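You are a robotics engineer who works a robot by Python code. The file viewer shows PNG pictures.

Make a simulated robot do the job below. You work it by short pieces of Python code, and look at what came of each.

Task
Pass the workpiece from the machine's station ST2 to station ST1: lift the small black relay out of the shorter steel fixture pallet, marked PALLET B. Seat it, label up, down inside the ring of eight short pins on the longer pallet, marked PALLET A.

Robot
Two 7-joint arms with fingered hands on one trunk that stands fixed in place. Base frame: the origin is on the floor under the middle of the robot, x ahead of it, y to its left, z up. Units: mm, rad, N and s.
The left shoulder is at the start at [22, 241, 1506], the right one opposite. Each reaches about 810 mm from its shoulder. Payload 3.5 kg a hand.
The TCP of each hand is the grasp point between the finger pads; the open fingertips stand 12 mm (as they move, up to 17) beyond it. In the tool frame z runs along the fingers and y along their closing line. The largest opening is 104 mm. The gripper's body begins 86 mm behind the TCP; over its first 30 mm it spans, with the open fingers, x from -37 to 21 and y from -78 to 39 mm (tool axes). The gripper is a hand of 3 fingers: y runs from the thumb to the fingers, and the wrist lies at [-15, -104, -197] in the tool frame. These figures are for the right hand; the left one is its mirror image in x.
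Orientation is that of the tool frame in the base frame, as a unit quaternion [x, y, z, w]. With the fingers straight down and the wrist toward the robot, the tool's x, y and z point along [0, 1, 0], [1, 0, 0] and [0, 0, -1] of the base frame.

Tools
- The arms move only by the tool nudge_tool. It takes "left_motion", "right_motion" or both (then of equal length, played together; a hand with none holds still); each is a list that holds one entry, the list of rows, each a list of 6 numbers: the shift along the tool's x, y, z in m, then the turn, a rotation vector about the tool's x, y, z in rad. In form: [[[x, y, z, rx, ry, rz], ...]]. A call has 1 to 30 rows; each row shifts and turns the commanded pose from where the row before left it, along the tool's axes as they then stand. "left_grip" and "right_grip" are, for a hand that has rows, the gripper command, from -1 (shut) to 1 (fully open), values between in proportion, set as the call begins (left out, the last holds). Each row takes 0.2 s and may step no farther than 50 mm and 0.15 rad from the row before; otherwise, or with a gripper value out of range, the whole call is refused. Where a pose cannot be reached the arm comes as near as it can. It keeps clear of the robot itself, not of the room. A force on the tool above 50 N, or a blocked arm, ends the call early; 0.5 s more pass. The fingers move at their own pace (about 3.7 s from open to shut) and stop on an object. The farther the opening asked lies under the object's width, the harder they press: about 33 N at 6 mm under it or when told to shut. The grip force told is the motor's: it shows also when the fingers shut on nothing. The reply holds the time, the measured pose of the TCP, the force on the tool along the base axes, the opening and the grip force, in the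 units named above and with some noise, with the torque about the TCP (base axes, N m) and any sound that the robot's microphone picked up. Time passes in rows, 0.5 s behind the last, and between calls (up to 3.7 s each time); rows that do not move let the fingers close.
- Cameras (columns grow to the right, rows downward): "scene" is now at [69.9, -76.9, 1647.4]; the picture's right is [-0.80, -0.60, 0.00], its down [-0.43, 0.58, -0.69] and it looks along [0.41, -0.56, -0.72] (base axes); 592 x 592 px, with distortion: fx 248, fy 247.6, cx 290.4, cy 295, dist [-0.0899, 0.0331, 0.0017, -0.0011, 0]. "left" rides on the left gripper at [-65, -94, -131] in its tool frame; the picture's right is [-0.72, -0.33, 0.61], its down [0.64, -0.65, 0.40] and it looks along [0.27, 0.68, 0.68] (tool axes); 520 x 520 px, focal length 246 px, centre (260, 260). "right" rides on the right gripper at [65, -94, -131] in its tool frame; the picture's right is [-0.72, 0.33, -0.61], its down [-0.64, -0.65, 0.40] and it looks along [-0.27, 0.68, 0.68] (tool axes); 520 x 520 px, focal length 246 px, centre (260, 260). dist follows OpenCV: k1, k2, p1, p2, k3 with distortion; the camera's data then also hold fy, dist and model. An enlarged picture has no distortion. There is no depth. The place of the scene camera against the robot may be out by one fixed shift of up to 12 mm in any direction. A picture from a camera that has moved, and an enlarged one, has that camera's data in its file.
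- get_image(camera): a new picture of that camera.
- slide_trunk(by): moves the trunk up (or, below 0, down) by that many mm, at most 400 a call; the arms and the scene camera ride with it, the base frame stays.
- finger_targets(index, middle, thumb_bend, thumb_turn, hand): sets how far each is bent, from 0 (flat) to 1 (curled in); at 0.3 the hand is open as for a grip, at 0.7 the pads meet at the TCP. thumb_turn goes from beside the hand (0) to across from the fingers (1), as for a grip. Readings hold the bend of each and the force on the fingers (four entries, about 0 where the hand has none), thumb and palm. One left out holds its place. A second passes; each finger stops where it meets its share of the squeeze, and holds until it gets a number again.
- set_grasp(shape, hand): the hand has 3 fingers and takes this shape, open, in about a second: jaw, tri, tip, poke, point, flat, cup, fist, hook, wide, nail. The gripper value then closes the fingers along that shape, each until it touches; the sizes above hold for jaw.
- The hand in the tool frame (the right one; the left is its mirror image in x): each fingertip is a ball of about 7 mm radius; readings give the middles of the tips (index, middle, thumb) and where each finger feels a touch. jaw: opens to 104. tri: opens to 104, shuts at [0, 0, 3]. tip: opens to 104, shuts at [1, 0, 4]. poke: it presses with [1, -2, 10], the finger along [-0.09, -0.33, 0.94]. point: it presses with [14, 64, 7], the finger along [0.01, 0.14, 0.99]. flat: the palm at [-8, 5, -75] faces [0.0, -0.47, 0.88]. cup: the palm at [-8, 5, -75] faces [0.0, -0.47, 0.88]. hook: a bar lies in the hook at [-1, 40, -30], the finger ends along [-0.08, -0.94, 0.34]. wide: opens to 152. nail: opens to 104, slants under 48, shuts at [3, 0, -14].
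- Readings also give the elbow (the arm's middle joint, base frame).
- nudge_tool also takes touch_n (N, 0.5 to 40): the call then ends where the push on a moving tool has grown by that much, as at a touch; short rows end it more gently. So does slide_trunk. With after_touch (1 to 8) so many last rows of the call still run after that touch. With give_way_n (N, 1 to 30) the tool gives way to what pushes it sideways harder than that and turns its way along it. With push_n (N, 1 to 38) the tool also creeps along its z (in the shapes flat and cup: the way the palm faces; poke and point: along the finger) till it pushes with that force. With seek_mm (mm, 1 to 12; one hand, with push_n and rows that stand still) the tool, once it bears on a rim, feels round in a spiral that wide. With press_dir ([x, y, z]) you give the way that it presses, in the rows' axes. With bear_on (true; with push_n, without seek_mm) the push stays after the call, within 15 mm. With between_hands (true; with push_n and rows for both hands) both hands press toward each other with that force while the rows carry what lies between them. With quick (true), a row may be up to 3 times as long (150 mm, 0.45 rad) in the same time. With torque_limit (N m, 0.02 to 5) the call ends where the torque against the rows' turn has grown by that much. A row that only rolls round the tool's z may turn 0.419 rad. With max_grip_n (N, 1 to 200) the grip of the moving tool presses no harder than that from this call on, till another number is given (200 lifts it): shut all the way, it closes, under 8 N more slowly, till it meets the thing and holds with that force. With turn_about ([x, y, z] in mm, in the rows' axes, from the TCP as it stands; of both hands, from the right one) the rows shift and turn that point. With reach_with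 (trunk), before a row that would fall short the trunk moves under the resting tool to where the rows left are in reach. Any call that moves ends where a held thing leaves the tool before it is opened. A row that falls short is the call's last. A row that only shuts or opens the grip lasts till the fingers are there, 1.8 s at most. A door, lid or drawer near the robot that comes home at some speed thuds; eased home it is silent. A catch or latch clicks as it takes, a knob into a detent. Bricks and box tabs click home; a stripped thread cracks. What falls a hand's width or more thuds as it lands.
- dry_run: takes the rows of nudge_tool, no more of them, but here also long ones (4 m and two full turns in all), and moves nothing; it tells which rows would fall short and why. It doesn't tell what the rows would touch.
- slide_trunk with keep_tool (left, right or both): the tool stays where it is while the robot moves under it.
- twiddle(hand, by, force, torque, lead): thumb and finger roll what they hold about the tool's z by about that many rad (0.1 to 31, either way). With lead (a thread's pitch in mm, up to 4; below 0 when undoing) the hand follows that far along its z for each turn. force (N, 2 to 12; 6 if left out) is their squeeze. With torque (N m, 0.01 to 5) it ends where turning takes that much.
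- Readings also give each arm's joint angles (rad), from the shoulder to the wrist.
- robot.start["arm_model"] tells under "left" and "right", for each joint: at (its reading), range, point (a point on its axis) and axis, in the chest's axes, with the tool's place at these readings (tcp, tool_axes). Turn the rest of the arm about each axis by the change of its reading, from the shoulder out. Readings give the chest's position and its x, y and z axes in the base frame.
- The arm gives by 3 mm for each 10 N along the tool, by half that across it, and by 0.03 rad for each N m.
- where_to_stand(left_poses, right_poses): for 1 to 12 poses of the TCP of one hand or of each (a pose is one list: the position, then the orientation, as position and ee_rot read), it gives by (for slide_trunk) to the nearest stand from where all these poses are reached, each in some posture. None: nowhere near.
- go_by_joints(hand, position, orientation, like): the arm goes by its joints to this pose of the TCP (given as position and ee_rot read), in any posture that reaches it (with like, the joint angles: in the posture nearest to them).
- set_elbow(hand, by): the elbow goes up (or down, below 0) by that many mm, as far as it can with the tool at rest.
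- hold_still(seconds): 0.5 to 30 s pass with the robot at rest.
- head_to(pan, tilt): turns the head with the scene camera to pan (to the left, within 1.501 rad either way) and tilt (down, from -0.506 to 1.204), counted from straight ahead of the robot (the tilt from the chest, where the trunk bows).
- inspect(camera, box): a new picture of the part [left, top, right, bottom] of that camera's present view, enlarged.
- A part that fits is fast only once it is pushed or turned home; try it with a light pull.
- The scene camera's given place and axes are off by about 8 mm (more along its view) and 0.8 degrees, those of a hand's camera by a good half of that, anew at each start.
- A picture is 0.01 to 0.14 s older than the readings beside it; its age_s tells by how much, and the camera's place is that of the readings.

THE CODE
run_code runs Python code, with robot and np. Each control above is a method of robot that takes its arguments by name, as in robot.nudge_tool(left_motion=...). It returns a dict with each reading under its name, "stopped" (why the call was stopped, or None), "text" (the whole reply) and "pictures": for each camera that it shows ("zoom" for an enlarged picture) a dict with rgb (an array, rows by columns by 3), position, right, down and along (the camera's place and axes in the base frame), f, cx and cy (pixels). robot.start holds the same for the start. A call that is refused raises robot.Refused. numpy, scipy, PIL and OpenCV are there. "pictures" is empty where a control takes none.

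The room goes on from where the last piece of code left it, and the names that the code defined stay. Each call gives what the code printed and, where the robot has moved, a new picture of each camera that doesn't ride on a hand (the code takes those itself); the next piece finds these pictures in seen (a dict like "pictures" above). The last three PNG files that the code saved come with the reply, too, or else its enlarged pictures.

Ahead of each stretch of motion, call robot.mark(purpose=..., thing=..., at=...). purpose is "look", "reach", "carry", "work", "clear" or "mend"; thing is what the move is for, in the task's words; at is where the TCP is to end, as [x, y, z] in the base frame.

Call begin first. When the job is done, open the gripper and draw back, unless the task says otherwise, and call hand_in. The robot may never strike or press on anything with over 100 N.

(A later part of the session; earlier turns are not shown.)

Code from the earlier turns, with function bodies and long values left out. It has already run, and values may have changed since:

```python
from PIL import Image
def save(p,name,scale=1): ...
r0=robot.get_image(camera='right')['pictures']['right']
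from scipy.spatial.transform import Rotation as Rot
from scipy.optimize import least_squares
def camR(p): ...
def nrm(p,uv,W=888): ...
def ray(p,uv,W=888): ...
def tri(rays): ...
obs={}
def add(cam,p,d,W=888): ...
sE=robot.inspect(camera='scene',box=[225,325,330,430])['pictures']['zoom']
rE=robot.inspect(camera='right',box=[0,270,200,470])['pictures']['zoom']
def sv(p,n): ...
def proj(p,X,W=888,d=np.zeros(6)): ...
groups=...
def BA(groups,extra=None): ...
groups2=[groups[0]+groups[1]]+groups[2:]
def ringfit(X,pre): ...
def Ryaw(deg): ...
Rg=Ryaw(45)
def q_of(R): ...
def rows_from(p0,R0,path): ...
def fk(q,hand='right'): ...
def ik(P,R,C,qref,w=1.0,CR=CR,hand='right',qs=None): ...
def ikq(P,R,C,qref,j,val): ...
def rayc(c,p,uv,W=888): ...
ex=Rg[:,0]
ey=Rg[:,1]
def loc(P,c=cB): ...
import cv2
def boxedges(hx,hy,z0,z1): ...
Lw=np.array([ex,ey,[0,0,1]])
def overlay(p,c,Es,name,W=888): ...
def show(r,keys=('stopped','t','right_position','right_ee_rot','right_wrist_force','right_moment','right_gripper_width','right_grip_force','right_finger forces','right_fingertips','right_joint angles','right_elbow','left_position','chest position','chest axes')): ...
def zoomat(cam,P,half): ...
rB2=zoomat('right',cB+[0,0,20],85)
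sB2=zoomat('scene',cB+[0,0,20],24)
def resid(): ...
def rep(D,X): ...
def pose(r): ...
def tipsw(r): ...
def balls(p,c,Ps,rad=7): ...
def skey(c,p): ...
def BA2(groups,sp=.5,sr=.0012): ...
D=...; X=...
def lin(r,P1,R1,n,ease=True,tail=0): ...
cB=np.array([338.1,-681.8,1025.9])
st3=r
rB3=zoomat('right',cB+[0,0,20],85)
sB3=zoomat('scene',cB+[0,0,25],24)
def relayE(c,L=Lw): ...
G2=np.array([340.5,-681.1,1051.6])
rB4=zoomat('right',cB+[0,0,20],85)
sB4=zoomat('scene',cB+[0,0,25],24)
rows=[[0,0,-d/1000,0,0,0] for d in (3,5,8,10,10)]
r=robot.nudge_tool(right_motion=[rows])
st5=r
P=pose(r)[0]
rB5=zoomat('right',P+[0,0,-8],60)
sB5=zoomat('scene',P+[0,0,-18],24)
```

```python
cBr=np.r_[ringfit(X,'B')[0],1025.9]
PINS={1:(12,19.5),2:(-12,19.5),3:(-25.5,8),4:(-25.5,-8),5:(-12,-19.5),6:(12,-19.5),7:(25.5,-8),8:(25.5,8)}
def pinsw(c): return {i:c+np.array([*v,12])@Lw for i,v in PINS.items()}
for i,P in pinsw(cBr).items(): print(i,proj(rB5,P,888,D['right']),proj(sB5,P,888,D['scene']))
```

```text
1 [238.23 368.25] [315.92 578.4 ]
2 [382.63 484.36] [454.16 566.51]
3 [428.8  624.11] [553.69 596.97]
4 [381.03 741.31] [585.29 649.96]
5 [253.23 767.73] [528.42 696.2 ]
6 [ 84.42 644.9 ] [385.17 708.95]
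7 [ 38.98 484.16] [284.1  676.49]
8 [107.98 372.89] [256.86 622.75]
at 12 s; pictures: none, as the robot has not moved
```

```python
for k in list(obs): obs[k]=[o for o in obs[k] if o[1] is not rB5]
add('right',rB5,dict(B8=(99,377),B7=(29,489),B6=(76,652),B5=(246,775),B4=(374,748),Bk2=(395,111),Bk3=(430,118),Bh=(186,586)))
add('scene',sB5,dict(B1=(315,579),B2=(453,568),B3=(552,598),B4=(585,650),B5=(527,696),B6=(384,709),B7=(282,678),B8=(255,624),Bh=(410,697),Bs1=(356,834),Bk2=(247,414),Bk3=(271,414)))
groups2[0]=groups2[0]+['B1','B2','B3']
D,X,S,s=BA2(groups2); print(s.cost,len(s.fun)); rep(D,X)
for k,v in S.items(): print(k[0],np.array(k[1:]),v[:3],np.degrees(v[3:]))
def Dp(c,p): return D[c]+S.get(skey(c,p),0)
def rayc(c,p,uv,W=888):
    d=Dp(c,p);R0=camR(p); R=R0@Rot.from_rotvec(d[3:]).as_matrix(); o=np.array(p['position'])+R0@d[:3]
    v=R@nrm(p,uv,W); return o,v/np.linalg.norm(v)
T=np.array([X[k] for k in groups[-1]]); cB=np.r_[T.mean(0)[:2],X['Bh'][2]]; print(cB,X['Bh'])
M={k:loc(X[k],cB) for k in groups[-1]}
for k in M: print(k,M[k])
P,e=tri([rayc('scene',sB2,(335,612)),rayc('right',rB2,(259,495)),rayc('right',rB3,(227,462))]); M['NL']=loc(P,cB); print(M['NL'],e)
def fitrelay(ob,c0):
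    def res(x):
        L=Lw@Rot.from_rotvec(x[3:]).as_matrix().T
        return np.concatenate([proj(p,x[:3]+M[k]@L,888,Dp(c,p))-uv for c,p,d in ob for k,uv in d.items()])
    s=least_squares(res,np.r_[c0,0,0,0]); print('res',s.fun.round(1))
    return s.x[:3],Lw@Rot.from_rotvec(s.x[3:]).as_matrix().T,s.x[3:]
ob5=[('right',rB5,dict(T1a=(412,371),T1b=(460,407),T3a=(470,232),T3b=(514,268),T4a=(691,419),NL=(153,499))),('scene',sB5,dict(T1a=(388,339),T1b=(425,336),T3a=(353,287),T3b=(389,284),NL=(349,561)))]
c5,L5,rv=fitrelay(ob5,cB+[0,0,36]); print(c5,np.degrees(Lw@rv))
p5,R5=pose(st5); off=R5.T@(c5-p5); Lt=L5@R5; print('in hand',off,Lt)
def overlay(p,c,Es,name,W=888):
    im=np.array(Image.fromarray(p['rgb']).resize((W,W),Image.LANCZOS)); im=(255*(im/255)**.7).astype(np.uint8)
    for E,col in Es:
        for e in E:
            uv=proj(p,e,W,Dp(c,p)); cv2.line(im,tuple(int(a*16) for a in uv[0]),tuple(int(a*16) for a in uv[1]),col,1,cv2.LINE_AA,4)
    Image.fromarray(im).save(name)
def relayE(c,L=Lw): return [(c+boxedges(20,14,4,29)@L,(0,255,0)),(c+boxedges(21,15,0,4)@L,(255,0,0))]
overlay(rB5,'right',relayE(c5,L5),'a.png');overlay(sB5,'scene',relayE(c5,L5),'b.png')
```

```text
111.4647464137777 669
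scene [ 0.63 -1.2   6.17] [ 0.43 -0.45  0.16]
right [-4.51 -0.67 -6.17] [ 0.06  0.47 -0.05]
left [-0.38 -0.22 -2.31] [ 0.02 -0.01  0.22]
(array([ 645.81, -376.7 ]), np.float64(44.98707064432132), array([11.99, 19.52, 25.46,  8.03]), np.float64(1038.0890779630035))
(array([ 339.44, -682.68]), np.float64(44.99928781917258), array([12.01, 19.54, 25.57,  8.03]), np.float64(1038.0477231499854))
[ 645.9  -376.69 1026.17]
[ 338.06 -681.47 1062.21]
44.879968251627815
left [ 378  -95 1460] [0.05 0.15 0.27] [-0.03 -0.02  0.05]
left [ 378  -93 1261] [-0.06 -0.15 -0.3 ] [ 0.03  0.02 -0.04]
right [ 265 -374 1460] [-0.12  0.5   0.1 ] [-0.03  0.    0.01]
right [ 320 -569 1217] [ 0.36 -0.52  0.51] [-0.02  0.05  0.02]
right [ 321 -578 1241] [-0.22  0.16 -0.6 ] [ 0.02 -0.02 -0.02]
right [ 321 -578 1440] [ 0.6  -0.61 -0.26] [0.04 0.01 0.01]
right [ 322 -570 1190] [ 0.03  0.53 -0.01] [-0.01  0.02 -0.03]
scene [  70  -77 1647] [-0.11 -0.25  0.25] [ 0.   -0.01 -0.01]
scene [  95  -77 1448] [ 0.1   0.22 -0.12] [-0.  0.  0.]
scene [  96  -77 1447] [ 0.01  0.03 -0.11] [ 0.01 -0.    0.01]
[ 338.06 -681.47 1026.43] [ 339.3  -682.71 1026.43]
T1a [17.98 -8.46 35.82]
T1b [12.12 -8.42 35.76]
T2a [-12.07  -8.49  35.83]
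T2b [-18.01  -8.59  35.83]
T3a [17.92  8.47 35.83]
T3b [12.09  8.57 35.7 ]
T4a [-12.05   8.47  35.77]
T4b [-17.98   8.44  35.74]
[ 20.39 -12.43  -0.32] [0.5480844857784325, 0.4133283029623968, 0.46863719968925405]
res [-0.6 -1.5 -0.4  1.7  0.4 -0.2  0.1  1.2 -2.3 -0.6  3.1  1.7  0.1 -0.9 -0.4 -0.7  0.5 -0.9 -0.1 -0.4 -3.4  0.6]
[ 339.22 -682.14 1062.31] [1.36 0.59 1.24]
in hand [-1.51 -1.66 24.18] [[ 1.   -0.01 -0.01]
 [ 0.02  1.    0.03]
 [-0.01  0.03 -1.  ]]
at 12 s; pictures: a.png, b.png
```

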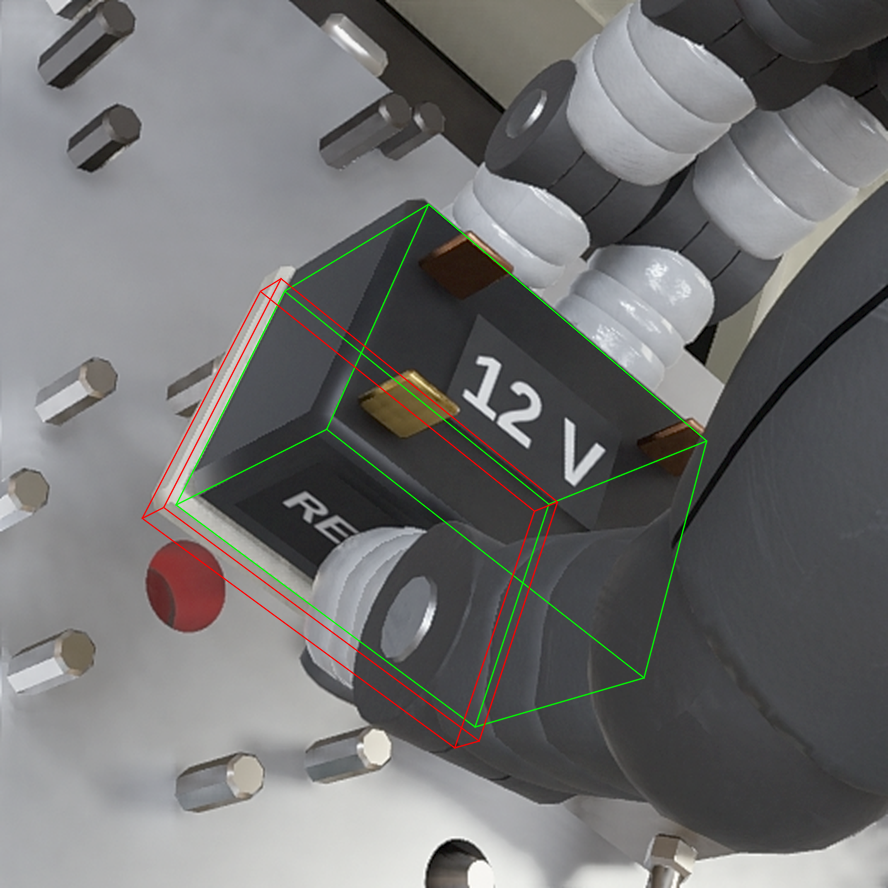

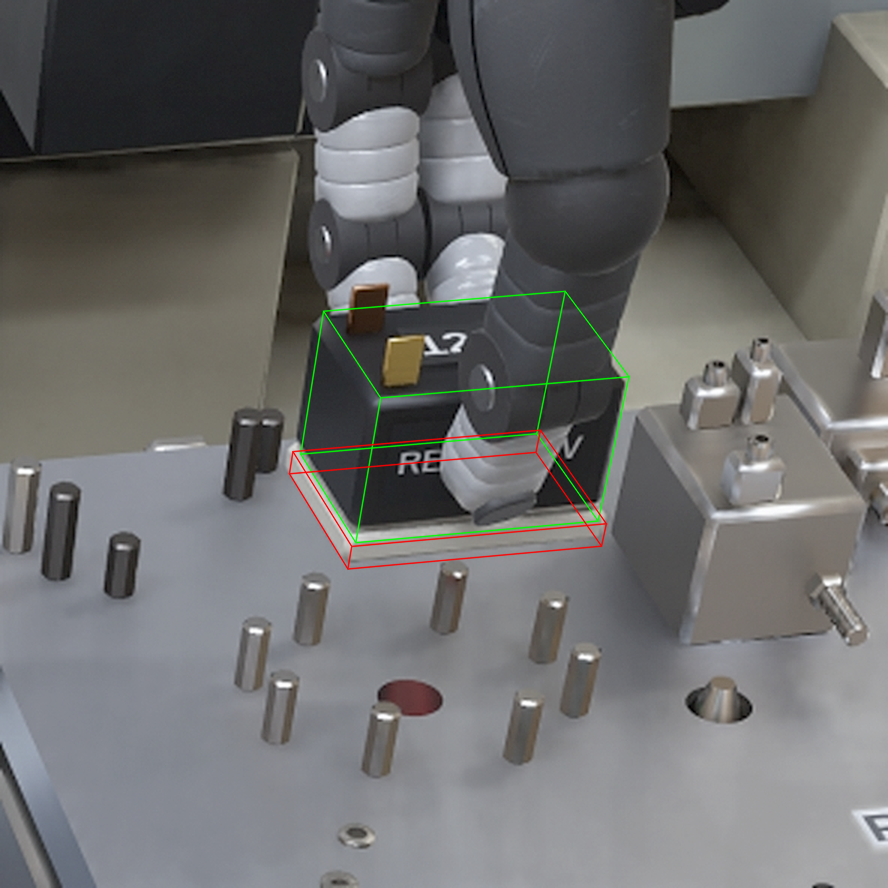

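```python
M={k:v-np.array([-0.1,1.8,0]) for k,v in M.items()}
c5,L5,rv=fitrelay(ob5,cB+[0,0,36]); off=R5.T@(c5-p5); Lt=L5@R5; print(off)
overlay(rB5,'right',relayE(c5,L5),'c.png')
cA=np.array([645.85,-376.7,1026.2])
Rt=Lw.T@Lt; Rt=Rot.from_matrix(Rt).as_matrix()
H=cA+[0,0,24]-Rt@off; print(H,q_of(Rt))
n=16; ts=.5-.5*np.cos(np.pi*np.linspace(0,1,n+1)[1:]); rv=Rot.from_matrix(R5.T@Rt).as_rotvec()
path=[(p5+(H-p5)*t+[0,0,18*np.sin(np.pi*t)**.6 if t<.9999 else 0],R5@Rot.from_rotvec(rv*t).as_matrix()) for t in ts]
rows=rows_from(p5,R5,path)
dr=robot.dry_run(right_motion=[rows+[[0,0,.028,0,0,0]]])['text']; print(dr)
if 'every row is in reach' in dr:
    robot.mark(purpose='carry',thing='small black relay to the ring of eight pins on PALLET A',at=[float(a) for a in H])
    r=robot.nudge_tool(right_motion=[rows]); show(r); st6=r
    P=pose(r)[0]
    rA6=zoomat('right',P+[0,0,-25],65); sA6=zoomat('scene',P+[0,0,-22],24); lA6=zoomat('left',P+[0,0,-22],55)
    sv(rA6,'a.png');sv(sA6,'b.png');sv(lA6,'c.png')
    for i in range(1,9): print(i,proj(rA6,X['A%d'%i],888,D['right']),proj(sA6,X['A%d'%i],888,D['scene']))
```

```text
res [-0.6 -1.5 -0.4  1.7  0.4 -0.2  0.1  1.2 -2.3 -0.6  3.1  1.7  0.1 -0.9 -0.4 -0.7  0.5 -0.9 -0.1 -0.4 -3.4  0.6]
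[-1.58  0.14 24.24]
[ 646.61 -374.77 1074.4 ] [0.9265719822700788, 0.37578003811373095, -0.0002961709319882021, 0.015925982234033007]
every row is in reach
right fingertips at the last pose, as now bent (base frame): [[665.0, -385.0, 1044.0], [654.0, -398.0, 1045.0], [633.0, -361.0, 1044.0]]
stopped stopped in row 8 (right hand): the held thing left the tool; the commanded pose is now the measured one
t 13.9
right_position [484.3, -535.7, 1096.7]
right_ee_rot [0.924, 0.383, 0.0, 0.005]
right_wrist_force [-0.2, 1.2, -0.3]
right_moment [-0.01, 0.01, -0.02]
right_gripper_width 8.8
right_grip_force 0.0
right_finger forces [0.1, 0.0, 0.1, 0.0, 0.0, 0.0]
right_fingertips [[6.1, 11.0, 4.4], [-11.0, 12.9, 3.8], [0.4, -10.7, 2.9]]
right_joint angles [0.581, 0.714, 0.162, 1.703, 0.264, -1.763, 0.536]
right_elbow [179.1, -438.5, 1124.0]
left_position [472.1, -29.0, 1129.5]
chest position [21.8, -0.1, 1306.8]
chest axes [[0.9982, 0.0001, -0.0606], [-0.0001, 1.0, 0.0002], [0.0606, -0.0002, 0.9982]]
1 [-1451.58 -1038.4 ] [-1077.58   713.49]
2 [-1206.94  -846.41] [-920.46  700.01]
3 [-1194.48  -708.52] [-839.53  734.95]
4 [-1375.45  -651.98] [-849.23  795.39]
5 [-1686.4   -723.08] [-947.78  848.38]
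6 [-2004.91  -947.71] [-1111.78   863.01]
7 [-2000.36 -1108.01] [-1193.15   825.51]
8 [-1754.11 -1135.17] [-1177.27   764.39]
at 14 s; pictures: scene, a.png, b.png, c.png
```

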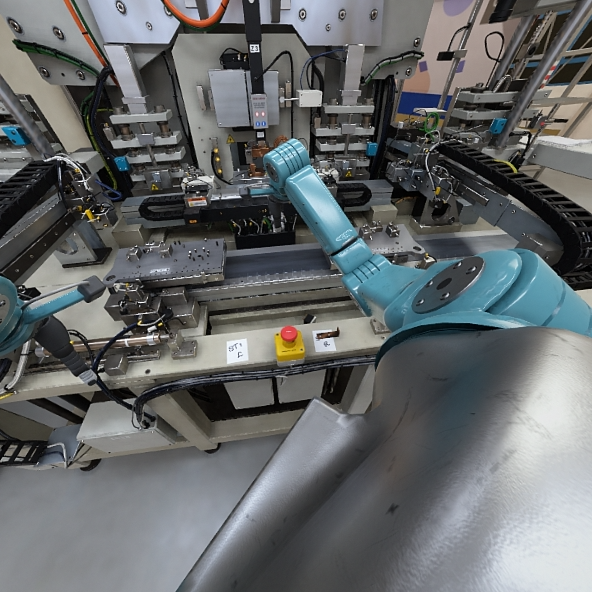

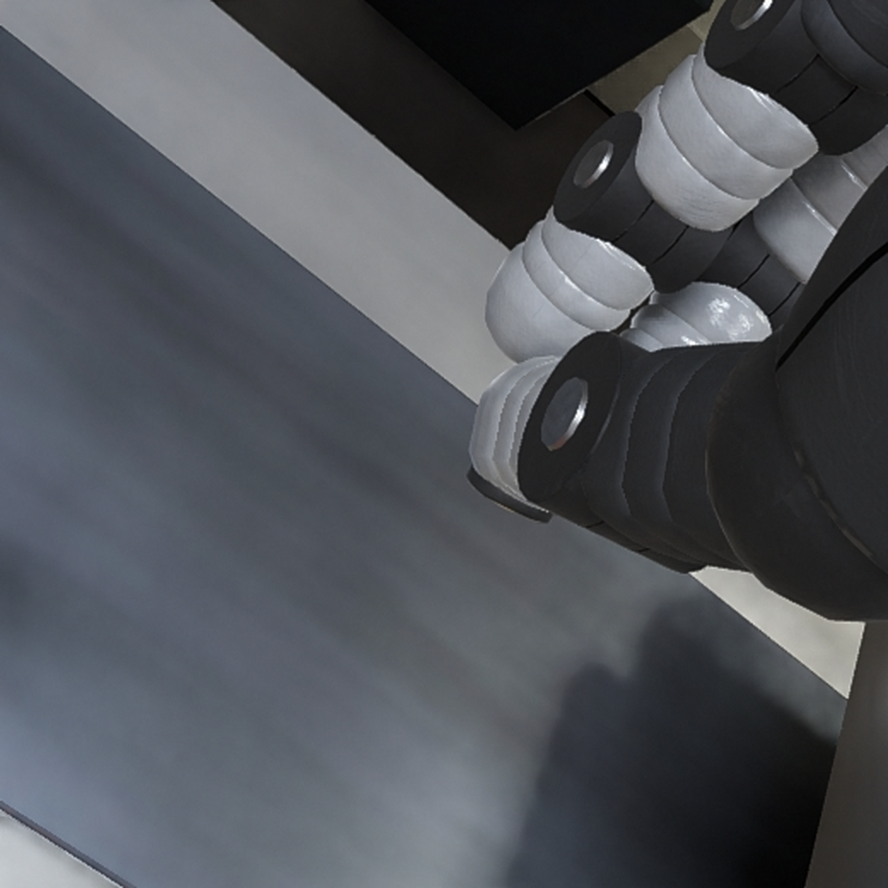

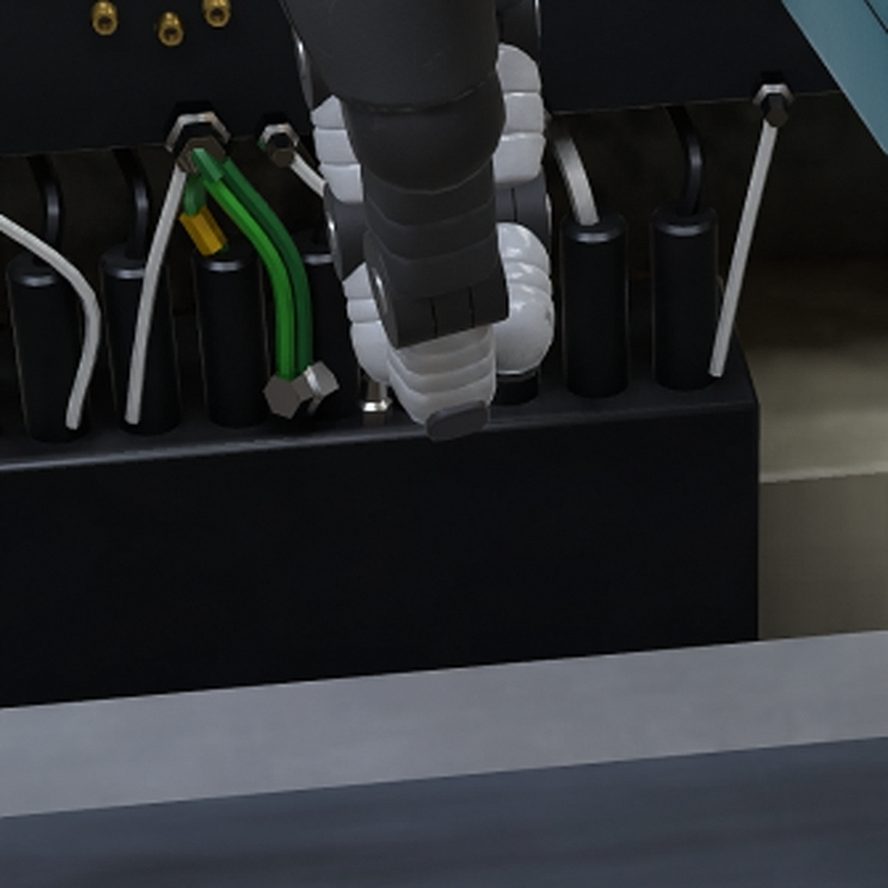

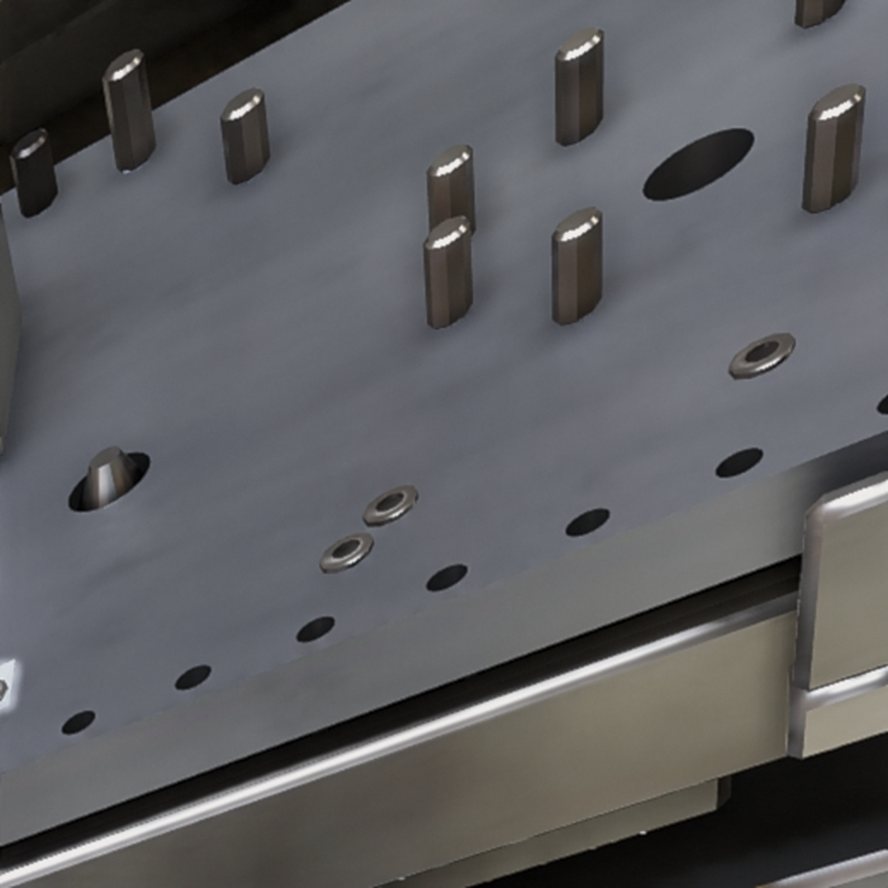

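```python
print(st6['text'])
r6=robot.get_image(camera='right')['pictures']['right']; sv(r6,'a.png')
s6=robot.inspect(camera='scene',box=[210,170,430,390])['pictures']['zoom']; sv(s6,'b.png')
l6=robot.get_image(camera='left')['pictures']['left']; sv(l6,'c.png')
```

```text
t: 13.9
left_position: [472.1, -29.0, 1129.5]
left_ee_rot: [0.707, 0.708, 0.0, 0.0]
left_wrist_force: [-0.1, -0.2, -1.0]
left_moment: [0.01, -0.02, -0.01]
left_gripper_width: 103.5
left_grip_force: 0.0
left_shape: jaw
left_bend: [0.3, 0.3, 0.3, 0.97]
left_finger forces: [0.0, 0.0, 0.1, 0.0, 0.0, 0.1]
left_fingertips: [[-7.1, 58.6, 2.4], [11.2, 59.0, 4.4], [0.4, -58.9, 1.6]]
left_joint angles: [1.087, -0.038, -0.922, 1.761, 0.307, -2.009, 1.025]
left_elbow: [307.7, 205.4, 1167.7]
right_position: [484.3, -535.7, 1096.7]
right_ee_rot: [0.924, 0.383, 0.0, 0.005]
right_wrist_force: [-0.2, 1.2, -0.3]
right_moment: [-0.01, 0.01, -0.02]
right_gripper_width: 8.8
right_grip_force: 0.0
right_shape: jaw
right_bend: [0.67, 0.66, 0.67, 1.0]
right_finger forces: [0.1, 0.0, 0.1, 0.0, 0.0, 0.0]
right_fingertips: [[6.1, 11.0, 4.4], [-11.0, 12.9, 3.8], [0.4, -10.7, 2.9]]
right_joint angles: [0.581, 0.714, 0.162, 1.703, 0.264, -1.763, 0.536]
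right_elbow: [179.1, -438.5, 1124.0]
right joints allow a turn about the tool's z of: [1.92, -1.92]
trunk travel left (down, up): [-401.0, 353.0]
chest position: [21.8, -0.1, 1306.8]
chest axes: [[0.9982, 0.0001, -0.0606], [-0.0001, 1.0, 0.0002], [0.0606, -0.0002, 0.9982]]
head pan, tilt: [-0.93, 0.805]
heard: thud, thud
stopped in row 8 (right hand): the held thing left the tool; the commanded pose is now the measured one
at 14 s; pictures: a.png, b.png, c.png
```

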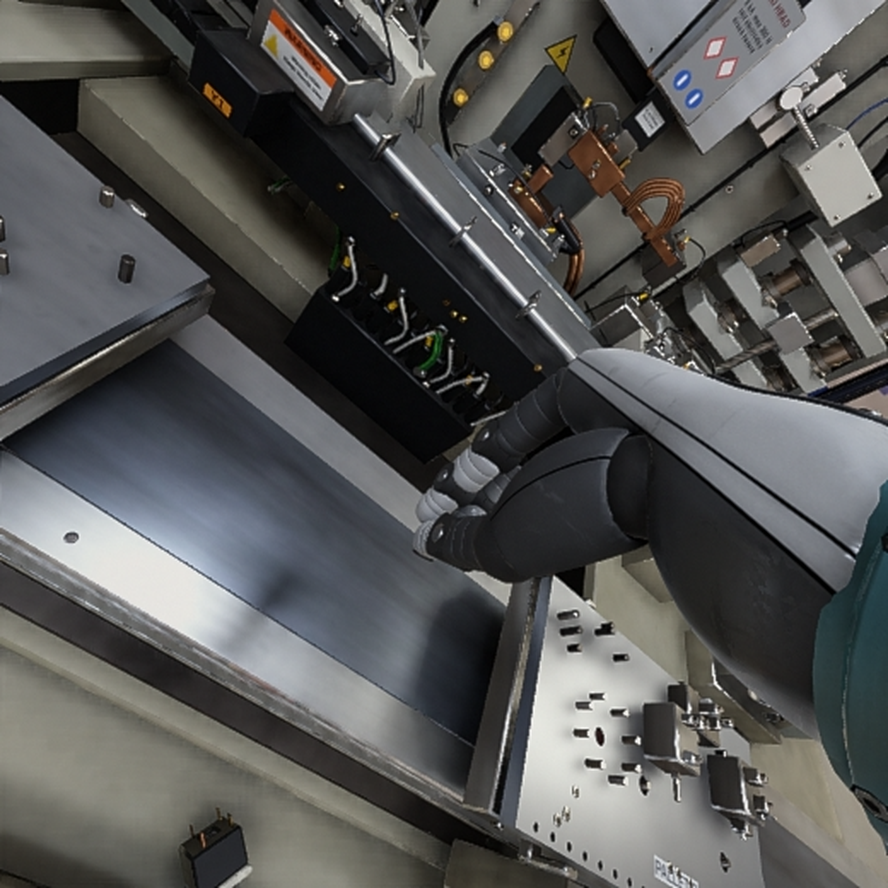

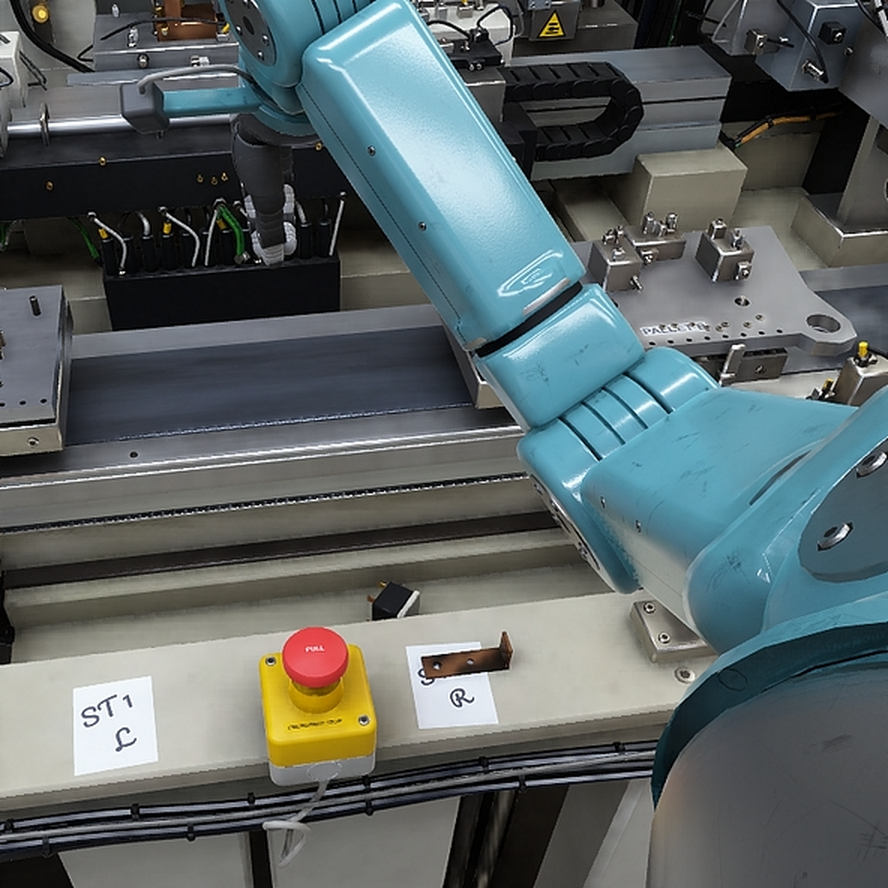

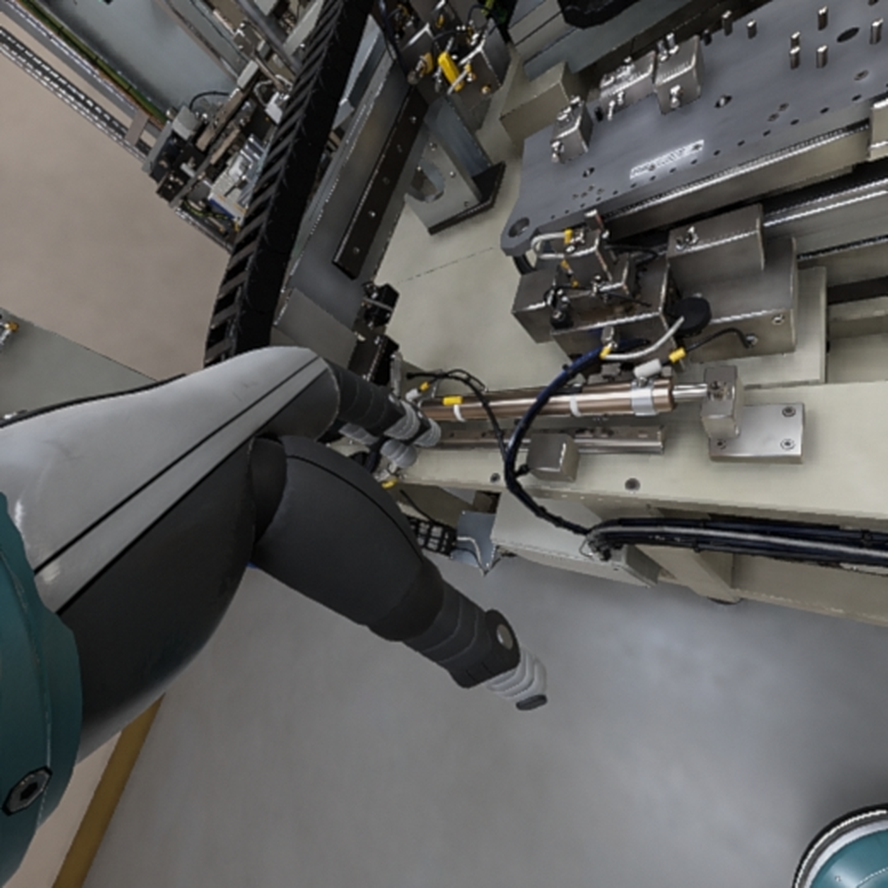

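```python
rD=robot.inspect(camera='right',box=[95,460,155,520])['pictures']['zoom']; sv(rD,'a.png')
sD=robot.inspect(camera='scene',box=[293,303,323,333])['pictures']['zoom']; sv(sD,'b.png')
rD2=robot.inspect(camera='right',box=[0,240,280,520])['pictures']['zoom']; overlay(rD2,'right',[],'c.png')
```

```text
at 14 s; pictures: a.png, b.png, c.png
```

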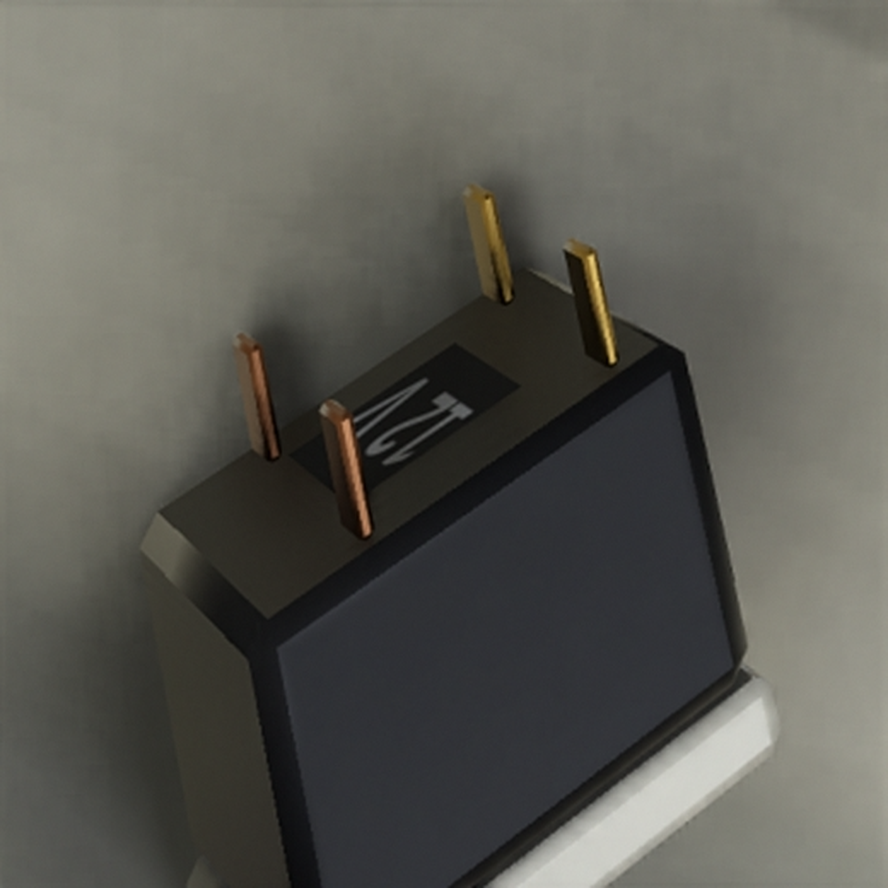

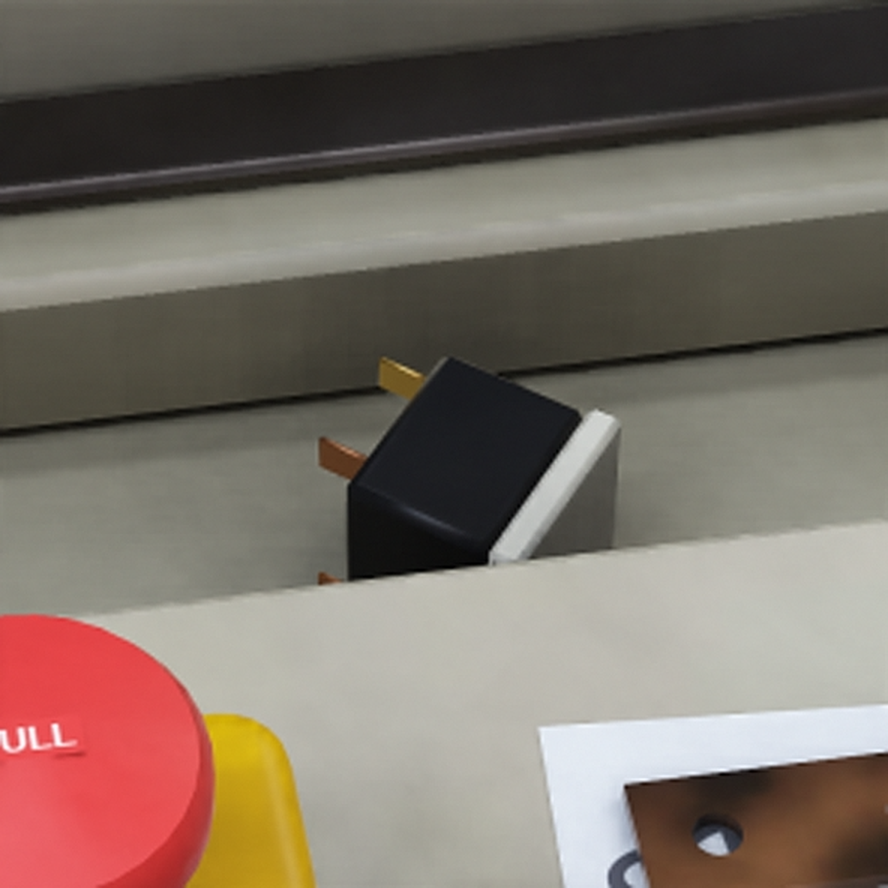

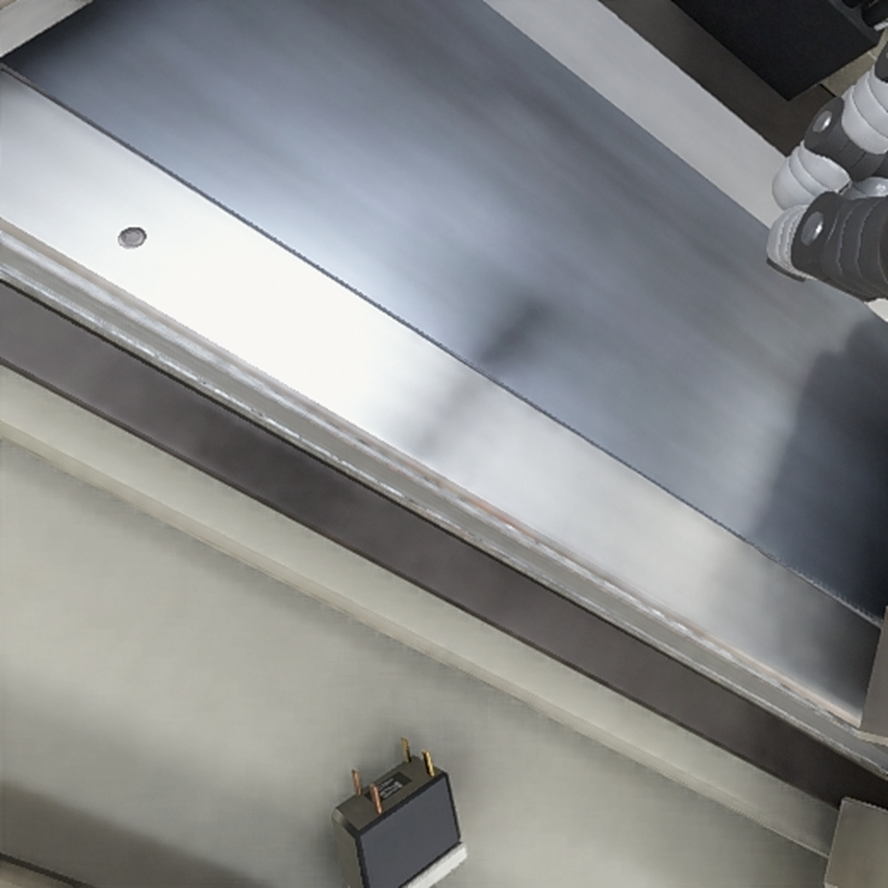

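```python
obD=[('right',rD,dict(T1a=(590,250),T1b=(571,242),T2a=(490,194),T2b=(471,187),T3a=(343,415),T3b=(328,403),T4a=(252,346),T4b=(241,336))),('scene',sD,dict(T1a=(381,357),T1b=(379,386),T3a=(320,437),T3b=(319,466),T4a=(319,573)))]
def fitrelay2(ob,c0,L0):
    def res(x):
        L=L0@Rot.from_rotvec(x[3:]).as_matrix().T
        return np.concatenate([proj(p,x[:3]+M[k]@L,888,Dp(c,p))-uv for c,p,d in ob for k,uv in d.items()])
    s=least_squares(res,np.r_[c0,0,0,0]); print('res',s.fun.round(1))
    return s.x[:3],L0@Rot.from_rotvec(s.x[3:]).as_matrix().T
L0=np.array([[0,0,1.],[0,-1,0],[1,0,0]]); print(np.linalg.det(L0),np.linalg.det(Lw))
L0=np.array([[0,0,1.],[0,1,0],[1,0,0]])
cD,LD=fitrelay2(obD,[360,-480,850],L0); print(cD,LD); ctr=cD+14.5*LD[2]; print('centre',ctr,'u,v',ctr@ex,ctr@ey)
overlay(rD,'right',relayE(cD,LD),'a.png');overlay(sD,'scene',relayE(cD,LD),'b.png')
def uline(views):
    A=[];b=[]
    for c,p,uv in views:
        o,d=rayc(c,p,uv); o2=np.array([o@ey,o[2]]); d2=np.array([d@ey,d[2]]); nn=np.array([-d2[1],d2[0]]);nn/=np.linalg.norm(nn); A.append(nn);b.append(nn@o2)
    x=np.linalg.lstsq(np.array(A),np.array(b),rcond=None)[0]; return x,np.array(A)@x-b
print('beam back edge',uline([('scene',sD,(700,540)),('right',rE,(492,500)),('scene',sE,(400,283)),('right',rD2,(30,870))]))
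print('beam top z',X['P1'],'estop',X['E3'],X['E3']@ex,X['E3']@ey,X['E1']@ex,X['E1']@ey,X['E1'][2],X['E2']@ex,X['E2']@ey)
for k in ('P5','P6','P7','P8'): print(k,X[k]@ex,X[k]@ey)
sT=robot.inspect(camera='scene',box=[250,240,360,350])['pictures']['zoom']; overlay(sT,'scene',[],'c.png')
```

```text
1.0 -1.0
res [-3.9  0.6 -5.9 -1.3 -3.7  2.3 -1.7 -1.3  0.2 -2.6 -3.9 -1.4  3.9  0.3 -0.5 -1.7  3.5 -1.7  5.3 -3.6  5.1 -1.6  6.4 -3.3  5.8 -4. ]
[ 325.   -496.3   833.73] [[ 0.03  0.01  1.  ]
 [-0.09  1.   -0.  ]
 [ 1.    0.09 -0.03]]
centre [ 339.44 -495.01  833.36] u,v -110.00221464230775 590.041591228475
beam back edge (array([557.4 , 867.81]), array([-2.27,  4.35,  0.26, -2.72]))
beam top z [ 466.08 -276.23  877.02] estop [ 306.65 -348.23  975.65] -29.404842867730807 463.07375325305463 -3.425639145888131 489.08570256073426 931.839097772795 -55.22156709871858 436.9427010462864
P5 -103.10224631569127 526.1197634321986
P6 -157.1796984515882 522.2892714895299
P7 -152.01400654997735 454.1886960282598
P8 -98.06711293924604 458.08523774336993
at 14 s; pictures: a.png, b.png, c.png
```

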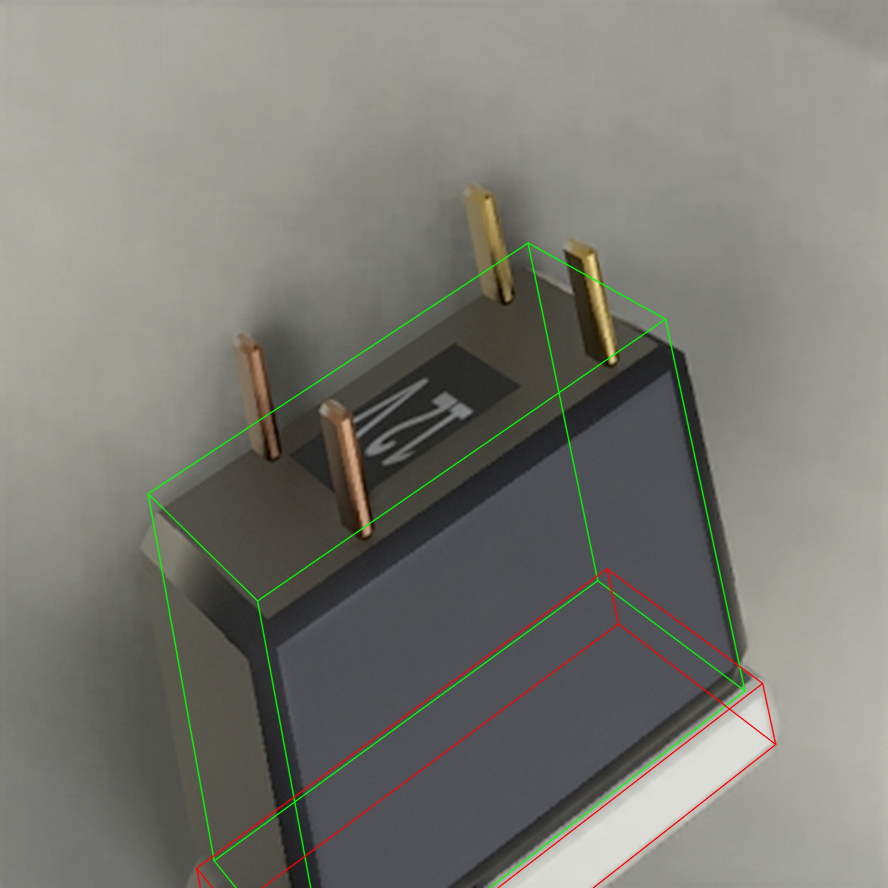

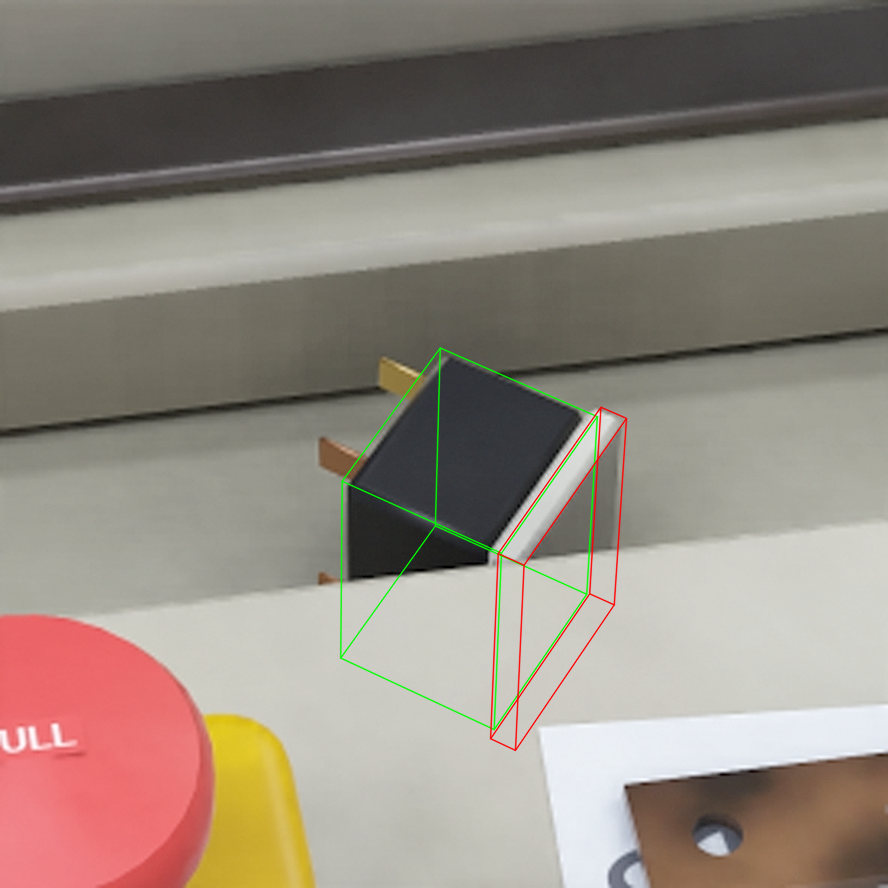

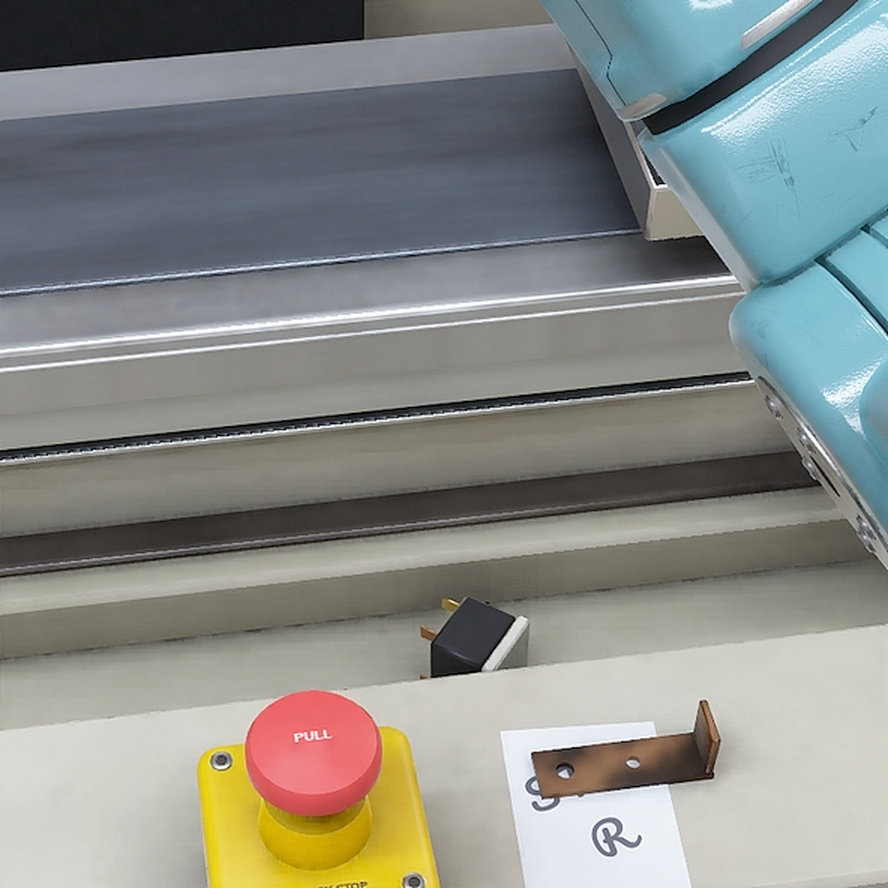

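```python
def uvz(P): return np.array([P@ex,P@ey,P[2]])
def atz(c,p,uv,z):
    o,d=rayc(c,p,uv); return o+d*(z-o[2])/d[2]
P,e=tri([rayc('scene',s6,(133,455)),rayc('right',rD2,(132,238)),rayc('right',rE,(782,74))]); print('rail hole',uvz(P),e); zr=P[2]
print('beam back',uvz(atz('scene',sD,(700,540),877)),uvz(atz('right',rE,(492,500),877)),uvz(atz('right',rD2,(30,870),877)))
for nm,a,b in (('rail front',(400,317),(300,402)),('belt near',(400,251),(400,317)),('belt far',(400,85),(600,88)),('rail far',(400,39),(700,72)),('conv lower',(400,411),(400,505)),('wall front top',(400,572),(300,590)),('wall back top',(400,531),(300,520))):
    print(nm,uline([('scene',sT,a),('right',rD2,b)])[0])
print('wall foot',uvz(atz('scene',sT,(400,613),812.5)))
print('bracket',[uvz(tri([rayc('scene',sE,a),rayc('right',rE,b),rayc('scene',sT,c)])[0]) for a,b,c in (((822,285),(412,806),(703,700)),((834,320),(353,833),(718,738)),((680,326),(394,631),(531,753)))])
p3,R3=pose(st3)
for nm,a,b in (('DIP',(542,130),(288,262)),('PIP',(657,27),(288,104)),('thumbIP',(406,618),(476,473))):
    P,e=tri([rayc('right',rB3,a),rayc('scene',sB3,b)]); print(nm,R3.T@(P-p3),e)
for nm,a,b in (('DIP',(528,114),(324,243)),('thumbIP',(410,618),(483,386))):
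    P,e=tri([rayc('right',rB5,a),rayc('scene',sB5,b)]); print(nm,R5.T@(P-p5),e)
sW=robot.inspect(camera='scene',box=[230,125,340,235])['pictures']['zoom']; overlay(sW,'scene',[],'a.png')
rT=robot.inspect(camera='right',box=[0,290,130,420])['pictures']['zoom']; overlay(rT,'right',[],'b.png')
overlay(r0,'right',[],'c.png')
```

```text
rail hole [ 80.72 679.08 951.91] [0.01789624315272763, 0.3407387994493223, 0.32407101620632717]
beam back [-130.11  553.33  877.  ] [-74.64 551.3  877.  ] [ -8.66 561.72 877.  ]
rail front [666.78 949.45]
belt near [697.39 955.38]
belt far [814.03 947.9 ]
rail far [866.67 934.95]
conv lower [663.41 903.34]
wall front top [635.24 840.48]
wall back top [652.24 845.89]
wall foot [-87.52 636.9  812.5 ]
bracket [array([-169.45,  513.03,  899.83]), array([-169.45,  495.35,  902.47]), array([-111.35,  513.74,  880.14])]
DIP [12.97 41.15 -5.93] [0.2510532933650077, 0.2510532933650062]
PIP [ 16.88  40.8  -34.61] [0.06271332856040603, 0.06271332856037858]
thumbIP [  8.42 -41.   -15.68] [0.04156696637729178, 0.04156696637744251]
DIP [13.86 28.62 -7.48] [0.04899899333476384, 0.04899899333473519]
thumbIP [  8.42 -30.47 -15.31] [0.044527581191345506, 0.044527581191430014]
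at 14 s; pictures: a.png, b.png, c.png
```

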